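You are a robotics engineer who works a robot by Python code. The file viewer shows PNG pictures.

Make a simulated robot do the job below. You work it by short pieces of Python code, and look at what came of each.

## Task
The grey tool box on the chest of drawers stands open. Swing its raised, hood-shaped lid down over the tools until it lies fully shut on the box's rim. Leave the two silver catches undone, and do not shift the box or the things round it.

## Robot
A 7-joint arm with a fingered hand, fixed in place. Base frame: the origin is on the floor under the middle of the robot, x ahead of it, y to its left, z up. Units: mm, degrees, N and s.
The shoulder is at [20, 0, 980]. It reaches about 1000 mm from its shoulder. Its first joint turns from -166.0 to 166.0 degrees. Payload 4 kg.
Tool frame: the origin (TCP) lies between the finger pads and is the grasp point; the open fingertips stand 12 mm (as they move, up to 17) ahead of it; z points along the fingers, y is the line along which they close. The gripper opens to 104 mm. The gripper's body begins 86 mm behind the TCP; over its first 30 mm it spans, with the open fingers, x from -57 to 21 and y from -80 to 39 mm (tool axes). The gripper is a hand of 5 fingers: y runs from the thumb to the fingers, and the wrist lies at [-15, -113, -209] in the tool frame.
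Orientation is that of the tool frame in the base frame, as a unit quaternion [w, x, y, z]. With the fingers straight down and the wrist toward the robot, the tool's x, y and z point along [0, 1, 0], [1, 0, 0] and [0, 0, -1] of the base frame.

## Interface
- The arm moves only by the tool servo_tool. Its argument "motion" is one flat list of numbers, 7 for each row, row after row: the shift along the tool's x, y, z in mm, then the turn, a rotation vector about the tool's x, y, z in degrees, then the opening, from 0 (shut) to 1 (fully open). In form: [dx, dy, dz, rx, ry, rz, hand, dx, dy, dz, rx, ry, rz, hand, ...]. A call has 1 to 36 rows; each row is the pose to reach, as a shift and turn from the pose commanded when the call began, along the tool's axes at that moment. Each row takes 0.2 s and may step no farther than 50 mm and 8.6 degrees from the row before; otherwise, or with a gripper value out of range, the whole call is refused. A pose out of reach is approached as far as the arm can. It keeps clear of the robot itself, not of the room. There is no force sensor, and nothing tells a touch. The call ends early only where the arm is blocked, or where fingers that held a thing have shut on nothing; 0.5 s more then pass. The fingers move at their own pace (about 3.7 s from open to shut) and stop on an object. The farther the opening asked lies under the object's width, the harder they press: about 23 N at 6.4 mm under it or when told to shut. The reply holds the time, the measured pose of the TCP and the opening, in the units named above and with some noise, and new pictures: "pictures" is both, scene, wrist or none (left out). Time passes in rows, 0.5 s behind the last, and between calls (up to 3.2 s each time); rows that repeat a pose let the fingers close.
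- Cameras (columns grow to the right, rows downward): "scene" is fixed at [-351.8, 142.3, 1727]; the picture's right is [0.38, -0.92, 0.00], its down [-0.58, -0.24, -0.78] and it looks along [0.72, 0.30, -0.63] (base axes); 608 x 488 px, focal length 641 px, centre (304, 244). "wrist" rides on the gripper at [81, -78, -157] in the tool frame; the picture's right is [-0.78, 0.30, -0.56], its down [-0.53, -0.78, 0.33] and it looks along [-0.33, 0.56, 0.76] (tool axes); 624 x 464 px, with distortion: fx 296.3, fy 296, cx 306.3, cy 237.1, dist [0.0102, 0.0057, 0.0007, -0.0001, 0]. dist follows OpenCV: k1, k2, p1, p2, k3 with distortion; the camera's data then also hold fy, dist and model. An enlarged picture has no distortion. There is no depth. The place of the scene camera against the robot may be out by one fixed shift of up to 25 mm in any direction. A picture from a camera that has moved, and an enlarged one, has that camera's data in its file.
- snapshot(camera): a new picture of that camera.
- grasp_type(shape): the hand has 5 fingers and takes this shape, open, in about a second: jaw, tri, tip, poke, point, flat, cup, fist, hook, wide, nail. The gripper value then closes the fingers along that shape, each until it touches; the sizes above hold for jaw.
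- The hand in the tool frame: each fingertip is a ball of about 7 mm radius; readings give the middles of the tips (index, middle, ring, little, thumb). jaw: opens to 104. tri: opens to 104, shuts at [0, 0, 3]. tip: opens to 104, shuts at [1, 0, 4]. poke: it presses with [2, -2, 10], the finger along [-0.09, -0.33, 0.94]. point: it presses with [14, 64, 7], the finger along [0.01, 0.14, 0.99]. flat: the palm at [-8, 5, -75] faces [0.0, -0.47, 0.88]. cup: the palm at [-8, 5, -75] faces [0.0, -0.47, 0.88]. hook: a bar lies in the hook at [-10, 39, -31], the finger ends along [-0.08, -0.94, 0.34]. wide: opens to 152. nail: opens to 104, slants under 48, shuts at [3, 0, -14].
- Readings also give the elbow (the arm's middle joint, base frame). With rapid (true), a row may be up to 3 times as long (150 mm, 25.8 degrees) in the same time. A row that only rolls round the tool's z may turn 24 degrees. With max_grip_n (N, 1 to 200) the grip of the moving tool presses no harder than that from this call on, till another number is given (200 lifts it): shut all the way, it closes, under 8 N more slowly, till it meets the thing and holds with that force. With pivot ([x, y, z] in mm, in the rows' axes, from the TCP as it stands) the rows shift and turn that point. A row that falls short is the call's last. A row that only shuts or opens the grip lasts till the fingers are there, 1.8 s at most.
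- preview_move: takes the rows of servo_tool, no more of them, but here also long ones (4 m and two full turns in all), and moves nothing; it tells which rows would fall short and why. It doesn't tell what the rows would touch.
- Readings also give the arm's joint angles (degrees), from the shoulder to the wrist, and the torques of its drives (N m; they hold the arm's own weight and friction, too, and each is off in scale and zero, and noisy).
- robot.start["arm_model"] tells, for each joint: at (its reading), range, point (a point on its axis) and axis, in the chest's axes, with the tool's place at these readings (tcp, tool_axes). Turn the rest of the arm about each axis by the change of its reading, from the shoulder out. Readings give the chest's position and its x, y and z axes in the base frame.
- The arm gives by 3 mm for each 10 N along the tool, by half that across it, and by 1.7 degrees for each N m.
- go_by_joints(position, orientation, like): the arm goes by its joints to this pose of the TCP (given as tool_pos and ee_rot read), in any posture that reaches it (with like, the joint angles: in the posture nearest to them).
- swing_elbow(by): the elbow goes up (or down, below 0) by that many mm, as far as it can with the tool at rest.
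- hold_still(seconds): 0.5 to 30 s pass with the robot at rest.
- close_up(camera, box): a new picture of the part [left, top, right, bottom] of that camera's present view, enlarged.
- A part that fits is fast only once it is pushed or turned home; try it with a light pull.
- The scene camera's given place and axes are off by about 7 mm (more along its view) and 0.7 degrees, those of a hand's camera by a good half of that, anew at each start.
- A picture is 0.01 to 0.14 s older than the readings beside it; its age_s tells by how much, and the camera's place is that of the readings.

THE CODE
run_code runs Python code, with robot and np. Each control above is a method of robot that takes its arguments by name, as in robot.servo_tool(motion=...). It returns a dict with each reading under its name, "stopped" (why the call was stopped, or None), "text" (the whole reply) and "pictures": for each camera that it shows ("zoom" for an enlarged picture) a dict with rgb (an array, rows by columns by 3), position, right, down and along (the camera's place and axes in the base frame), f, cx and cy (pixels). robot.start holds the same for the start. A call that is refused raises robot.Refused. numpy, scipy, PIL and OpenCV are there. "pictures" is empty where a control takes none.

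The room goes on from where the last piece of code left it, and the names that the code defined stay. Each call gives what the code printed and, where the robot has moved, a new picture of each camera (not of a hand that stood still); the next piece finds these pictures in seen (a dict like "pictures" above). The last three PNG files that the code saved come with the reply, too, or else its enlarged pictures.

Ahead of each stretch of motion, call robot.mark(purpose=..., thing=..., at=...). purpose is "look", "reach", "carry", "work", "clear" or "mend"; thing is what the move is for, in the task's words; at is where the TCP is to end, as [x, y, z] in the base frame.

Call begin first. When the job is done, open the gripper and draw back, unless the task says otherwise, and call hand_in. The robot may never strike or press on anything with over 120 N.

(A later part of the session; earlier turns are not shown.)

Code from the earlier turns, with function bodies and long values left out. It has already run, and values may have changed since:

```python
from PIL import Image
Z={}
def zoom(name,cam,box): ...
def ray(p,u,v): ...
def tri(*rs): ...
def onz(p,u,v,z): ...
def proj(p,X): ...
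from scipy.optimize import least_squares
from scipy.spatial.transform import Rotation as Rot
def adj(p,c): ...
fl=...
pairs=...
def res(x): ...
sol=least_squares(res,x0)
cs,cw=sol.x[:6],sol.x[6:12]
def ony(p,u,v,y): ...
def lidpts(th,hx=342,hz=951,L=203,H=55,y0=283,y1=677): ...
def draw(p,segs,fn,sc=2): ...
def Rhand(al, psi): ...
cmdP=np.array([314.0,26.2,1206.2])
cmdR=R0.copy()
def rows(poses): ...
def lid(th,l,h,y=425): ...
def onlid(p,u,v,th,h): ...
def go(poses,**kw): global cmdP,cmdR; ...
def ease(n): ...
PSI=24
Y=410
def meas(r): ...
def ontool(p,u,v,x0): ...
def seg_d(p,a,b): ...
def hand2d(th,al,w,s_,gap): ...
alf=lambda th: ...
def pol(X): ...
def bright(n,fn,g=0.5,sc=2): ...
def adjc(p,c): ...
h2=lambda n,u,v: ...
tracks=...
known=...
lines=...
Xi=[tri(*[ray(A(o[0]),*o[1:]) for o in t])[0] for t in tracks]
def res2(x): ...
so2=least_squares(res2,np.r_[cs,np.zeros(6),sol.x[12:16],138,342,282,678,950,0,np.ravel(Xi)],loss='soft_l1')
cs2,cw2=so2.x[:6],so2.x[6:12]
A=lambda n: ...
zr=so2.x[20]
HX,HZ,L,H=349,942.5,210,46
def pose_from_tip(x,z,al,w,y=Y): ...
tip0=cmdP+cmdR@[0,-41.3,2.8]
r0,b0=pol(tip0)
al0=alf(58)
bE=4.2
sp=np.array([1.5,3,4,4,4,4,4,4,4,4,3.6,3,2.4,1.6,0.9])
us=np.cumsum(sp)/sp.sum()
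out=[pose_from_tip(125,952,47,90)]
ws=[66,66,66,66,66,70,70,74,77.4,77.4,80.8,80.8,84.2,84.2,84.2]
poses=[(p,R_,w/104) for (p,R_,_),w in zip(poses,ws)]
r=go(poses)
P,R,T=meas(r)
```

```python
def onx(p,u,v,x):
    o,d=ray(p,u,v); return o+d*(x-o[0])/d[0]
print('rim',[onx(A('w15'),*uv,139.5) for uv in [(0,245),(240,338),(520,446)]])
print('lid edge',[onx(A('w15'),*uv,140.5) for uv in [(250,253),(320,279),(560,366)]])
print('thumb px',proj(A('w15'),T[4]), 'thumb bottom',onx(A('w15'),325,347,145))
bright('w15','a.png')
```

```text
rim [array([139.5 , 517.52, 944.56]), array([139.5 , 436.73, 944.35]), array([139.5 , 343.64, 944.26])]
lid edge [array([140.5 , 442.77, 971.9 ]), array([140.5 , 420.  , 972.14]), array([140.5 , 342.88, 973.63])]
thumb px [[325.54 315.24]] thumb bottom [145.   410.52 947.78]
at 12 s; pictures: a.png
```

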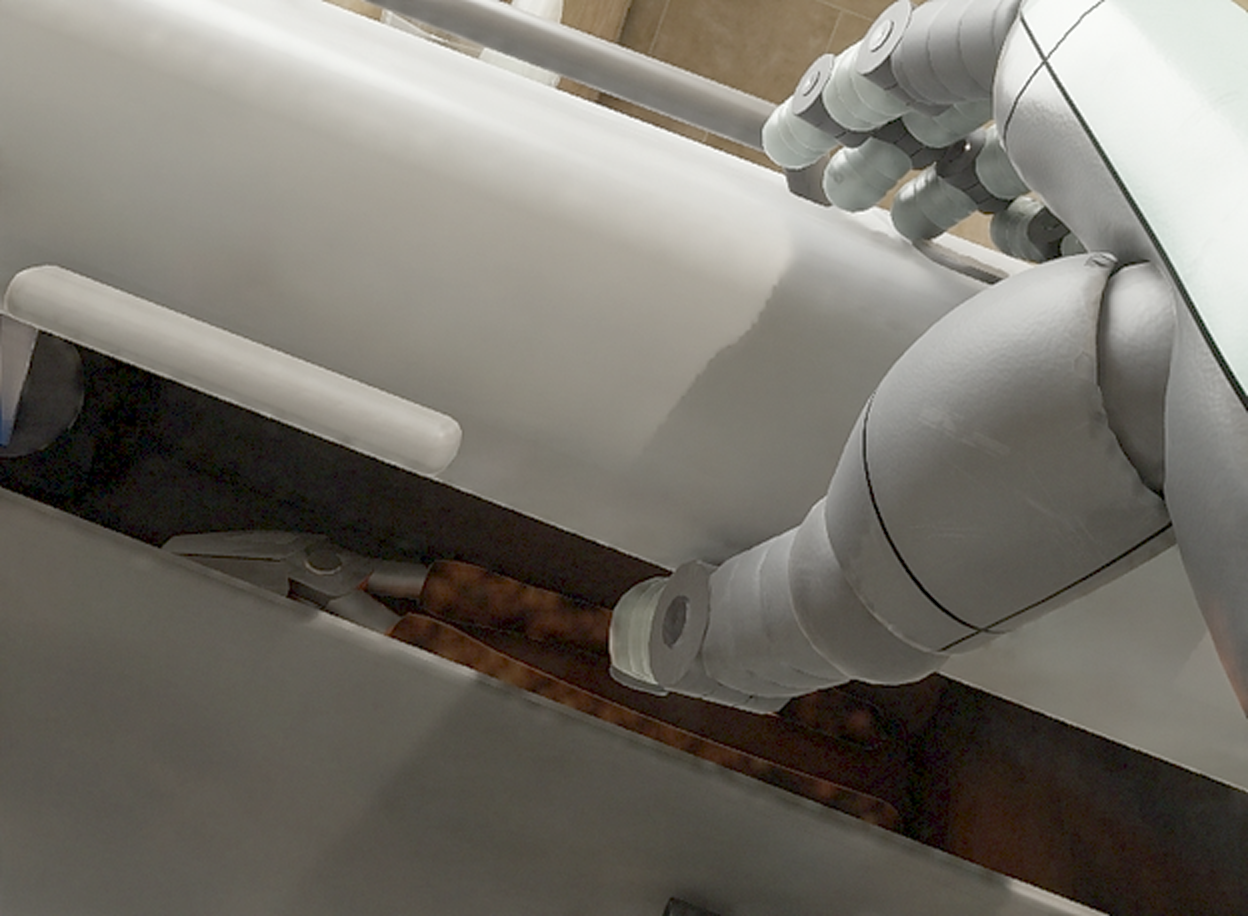

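```python
off=[(-2,-0.8),(-5,-1.8),(-8,-2.5),(-11,-3.2),(-14,-4.2),(-17,-5.5),(-20,-6),(-22,-6)]
poses=[(cmdP+[dx,0,dz],cmdR,84.2/104) for dx,dz in off]
robot.mark(purpose='work',thing='lid of the grey tool box',at=[float(v) for v in poses[-1][0]])
r=go(poses)
P,R,T=meas(r);print(T)
zoom('s16','scene',[100,230,420,488])
zoom('w16','wrist',[0,190,420,464]);bright('w16','a.png');bright('s16','b.png',0.7)
```

```text
time: 14.1
tool_pos: [157.0, 410.5, 990.1]
ee_rot: [0.141, 0.577, 0.692, 0.41]
width: 83.1
shape: jaw
fingertips: [[5.4, 50.8, 4.2], [-11.8, 49.3, 4.5], [-27.8, 50.7, 0.1], [-41.8, 49.0, -14.2], [1.2, -49.5, 3.5]]
joint angles: [-96.5, 16.0, 7.6, 129.4, -93.3, 86.1, 161.3]
joint torques: [0.21, -11.19, -0.32, -5.43, -0.81, 1.15, -0.04]
elbow: [7.0, 107.0, 1342.8]
joints allow a turn about the tool's z of: [20.0, -150.0]
chest position: [-0.2, 0.4, 980.2]
chest axes: [[1.0, 0.0, 0.0], [0.0, 1.0, 0.0], [0.0, 0.0, 1.0]]
[[ 192.92  417.02 1026.08]
 [ 197.16  401.42 1020.02]
 [ 199.88  385.   1019.33]
 [ 193.28  366.42 1023.12]
 [ 125.17  413.13  952.1 ]]
s16 (488, 608, 3) {'f': 1213.2, 'cx': 387.2, 'cy': 26.5}
w16 (458, 624, 3) {'f': 445.9, 'cx': 453.1, 'cy': 102.4}
at 14 s; pictures: scene, wrist, a.png, b.png
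```

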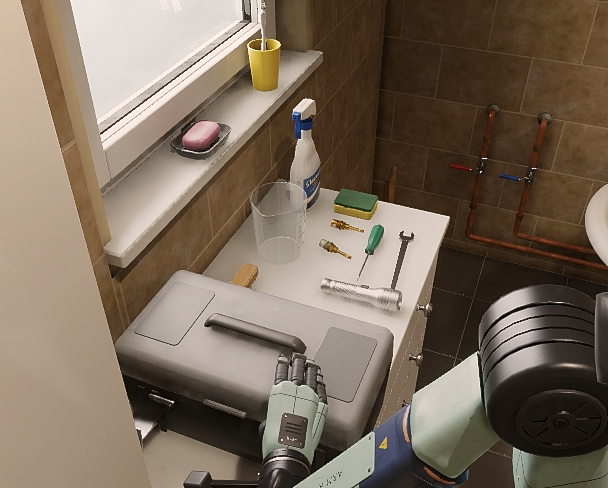

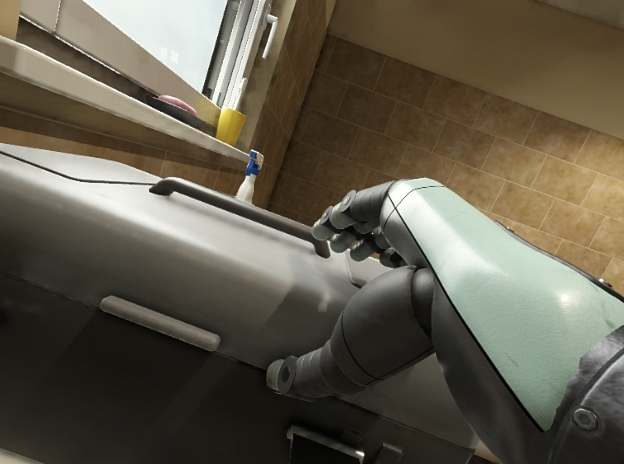

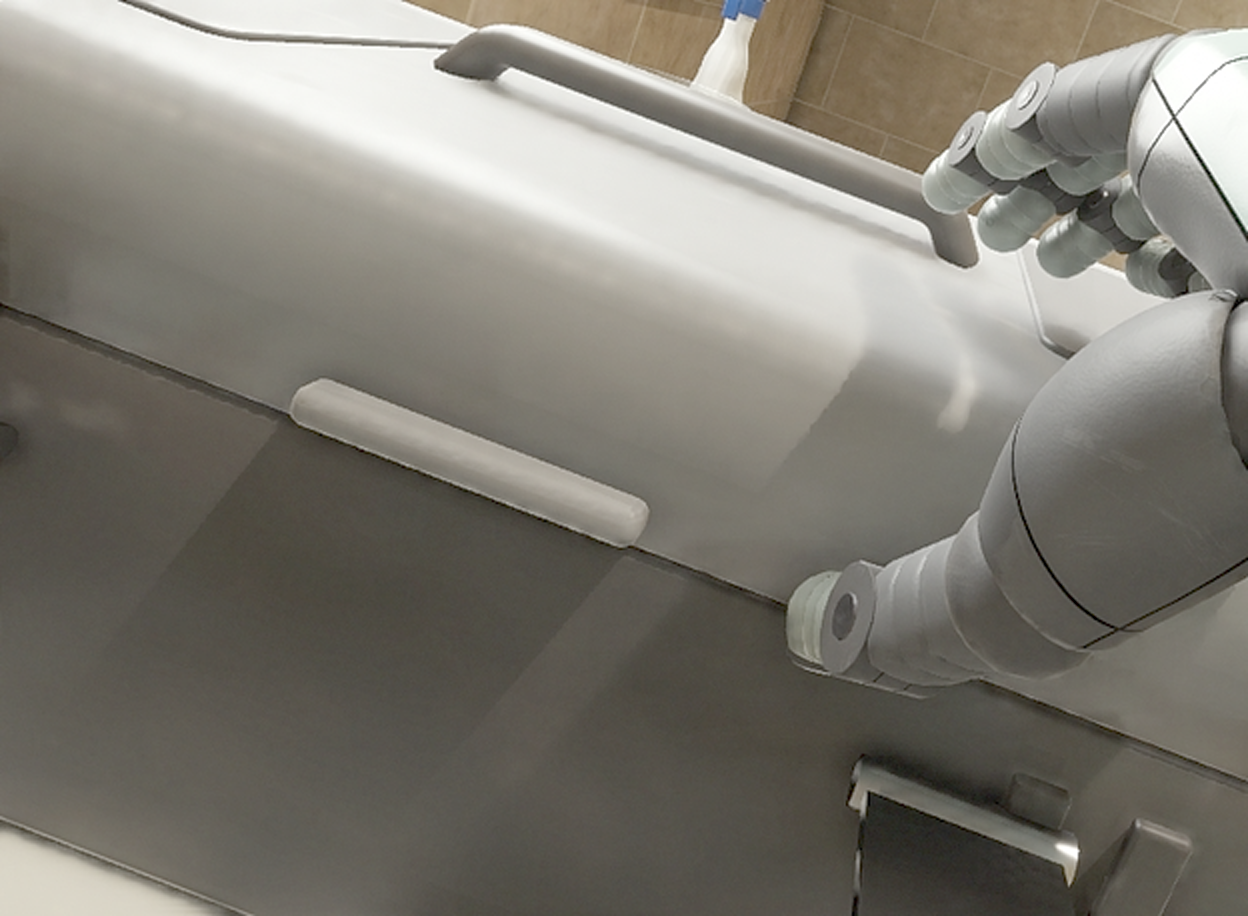

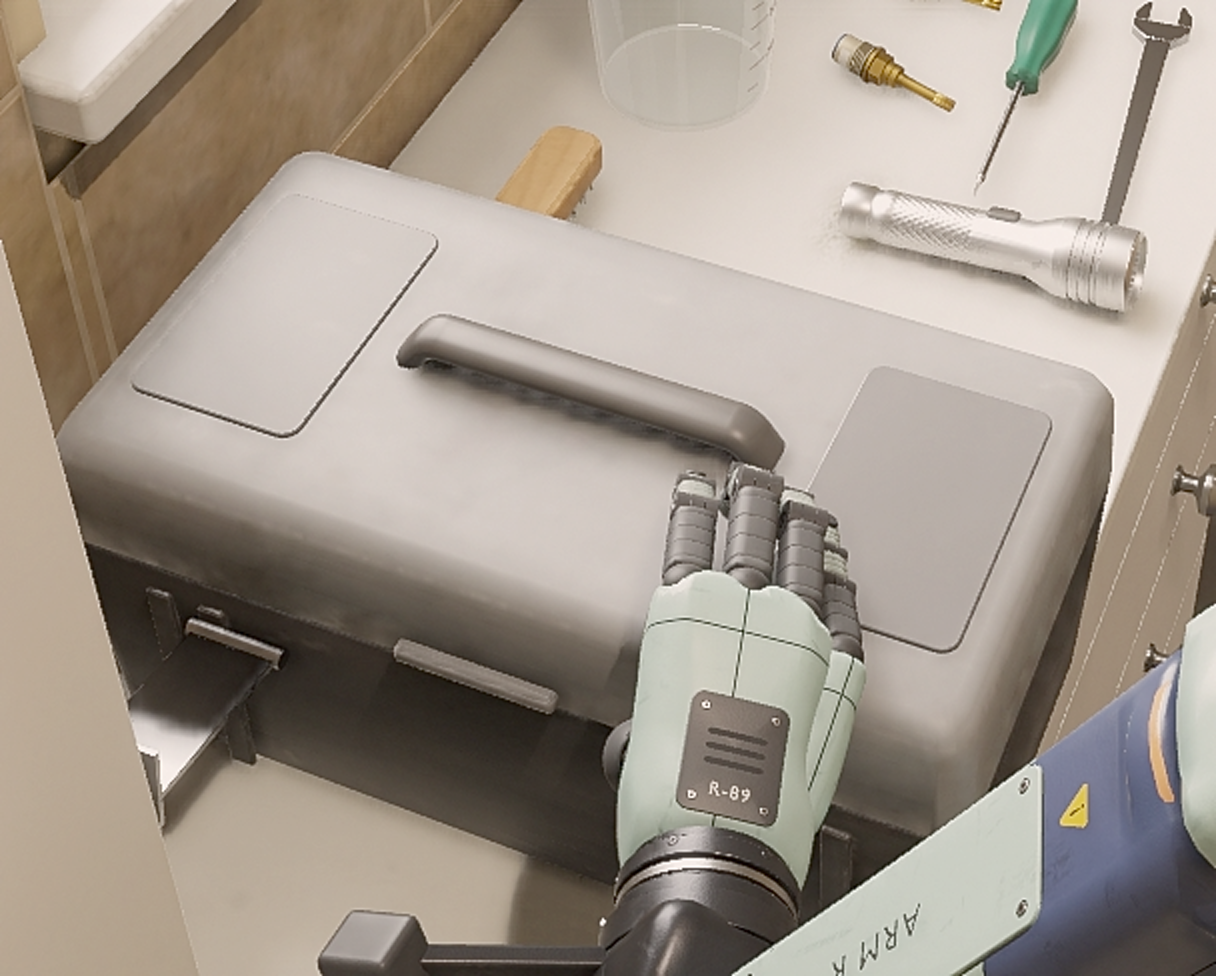

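```python
t0=cmdP+cmdR@[0,-49.8,2.8];print(t0)
path=[(125,959,47,88,410),(123,975,46,93,409),(122,998,44,98,406),(124,1025,40,104,399),(130,1055,35,104,387),(138,1083,30,104,372),(146,1107,25,104,357),(152,1124,22,104,346),(155,1132,20,104,340)]
poses=[pose_from_tip(*p) for p in path]
pv=robot.preview_move(motion=rows(poses))['text'];print(pv)
assert 'every row is in reach' in pv
robot.mark(purpose='clear',thing='lid of the grey tool box',at=[float(v) for v in poses[-1][0]])
r=go(poses)
zoom('s17','scene',[260,384,390,488]);zoom('s18','scene',[105,350,255,470])
Image.fromarray(np.vstack([np.hstack([Z['s3']['rgb'],Z['s17']['rgb']]),np.hstack([Z['s6']['rgb'],Z['s18']['rgb']])])).save('a.png')
```

```text
[126.49 411.1  951.17]
every row is in reach
fingertips at the last pose, as now bent (base frame): [[257.0, 347.0, 1171.0], [258.0, 332.0, 1164.0], [260.0, 314.0, 1161.0], [257.0, 296.0, 1168.0], [163.0, 341.0, 1135.0]]
time: 16.3
tool_pos: [208.1, 339.1, 1155.6]
ee_rot: [-0.024, 0.655, 0.707, 0.264]
width: 98.9
shape: jaw
fingertips: [[7.3, 57.3, 3.5], [-11.0, 58.8, 2.9], [-28.1, 59.7, -0.5], [-43.5, 57.0, -19.3], [0.2, -60.3, 0.9]]
joint angles: [-91.0, -21.0, -3.9, 117.6, -62.9, 65.6, 109.8]
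joint torques: [0.24, -1.38, 0.11, -9.77, -1.06, -0.19, -0.07]
elbow: [22.0, -137.3, 1332.8]
joints allow a turn about the tool's z of: [100.0, -240.0]
chest position: [-0.2, 0.4, 980.2]
chest axes: [[1.0, 0.0, 0.0], [0.0, 1.0, 0.0], [0.0, 0.0, 1.0]]
s17 (488, 608, 3) {'f': 2999.9, 'cx': 205.8, 'cy': -653.2}
s18 (488, 608, 3) {'f': 2599.9, 'cx': 806.6, 'cy': -428.9}
at 16 s; pictures: scene, wrist, a.png
```

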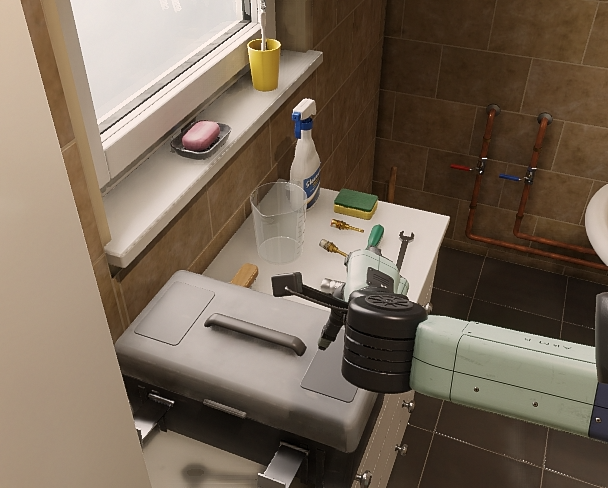

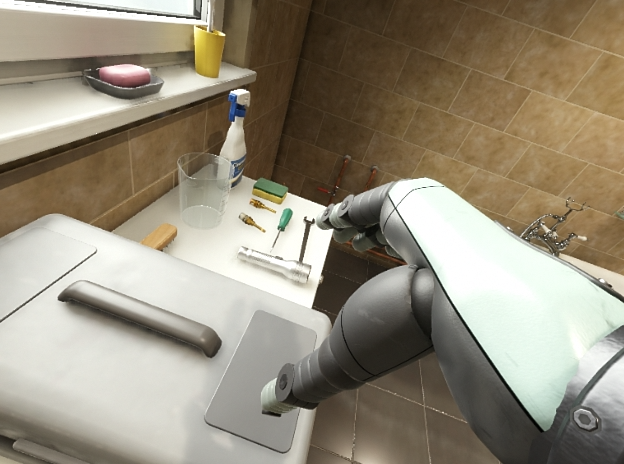

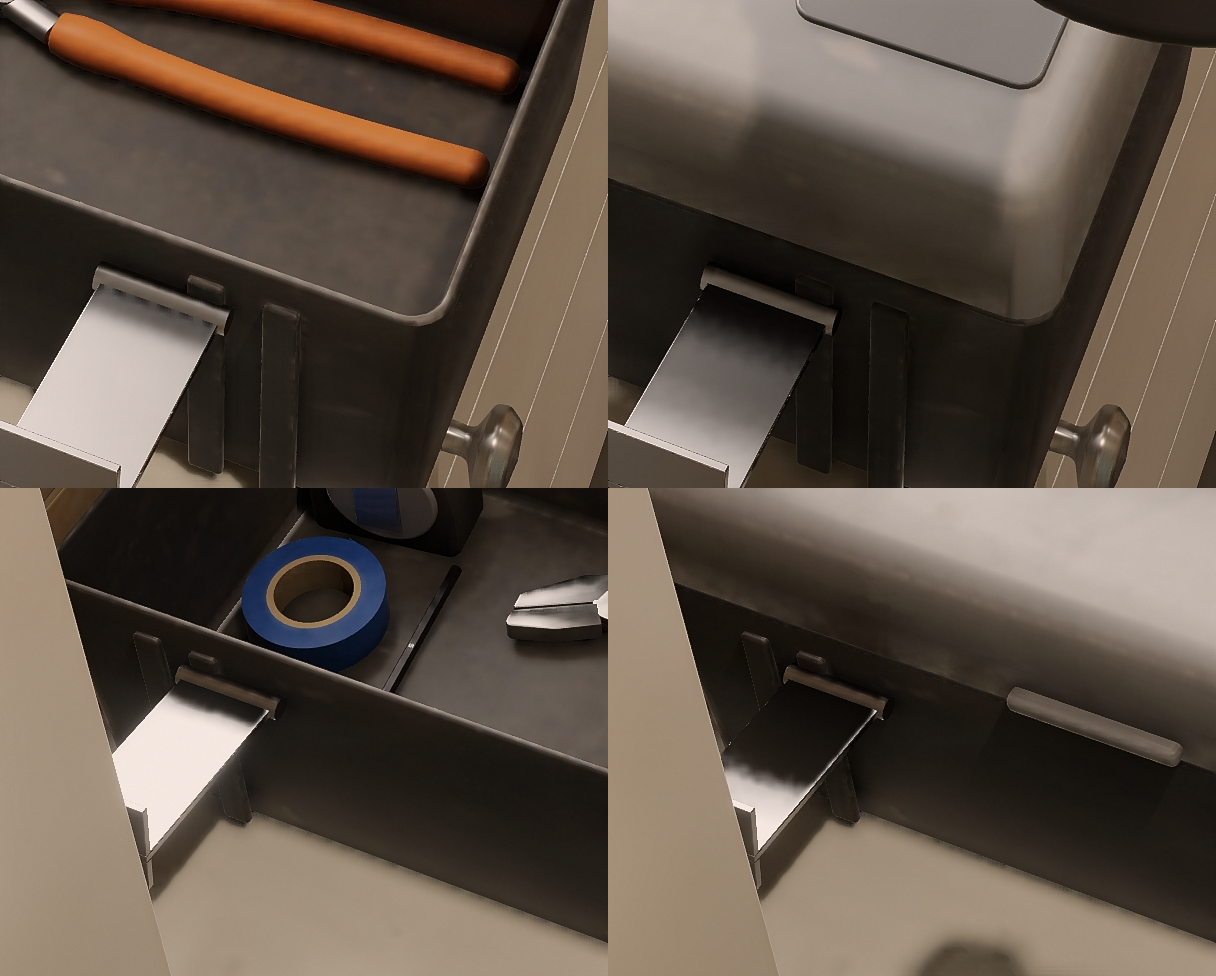

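Request:
hand_in()

```text
Handed in.
```

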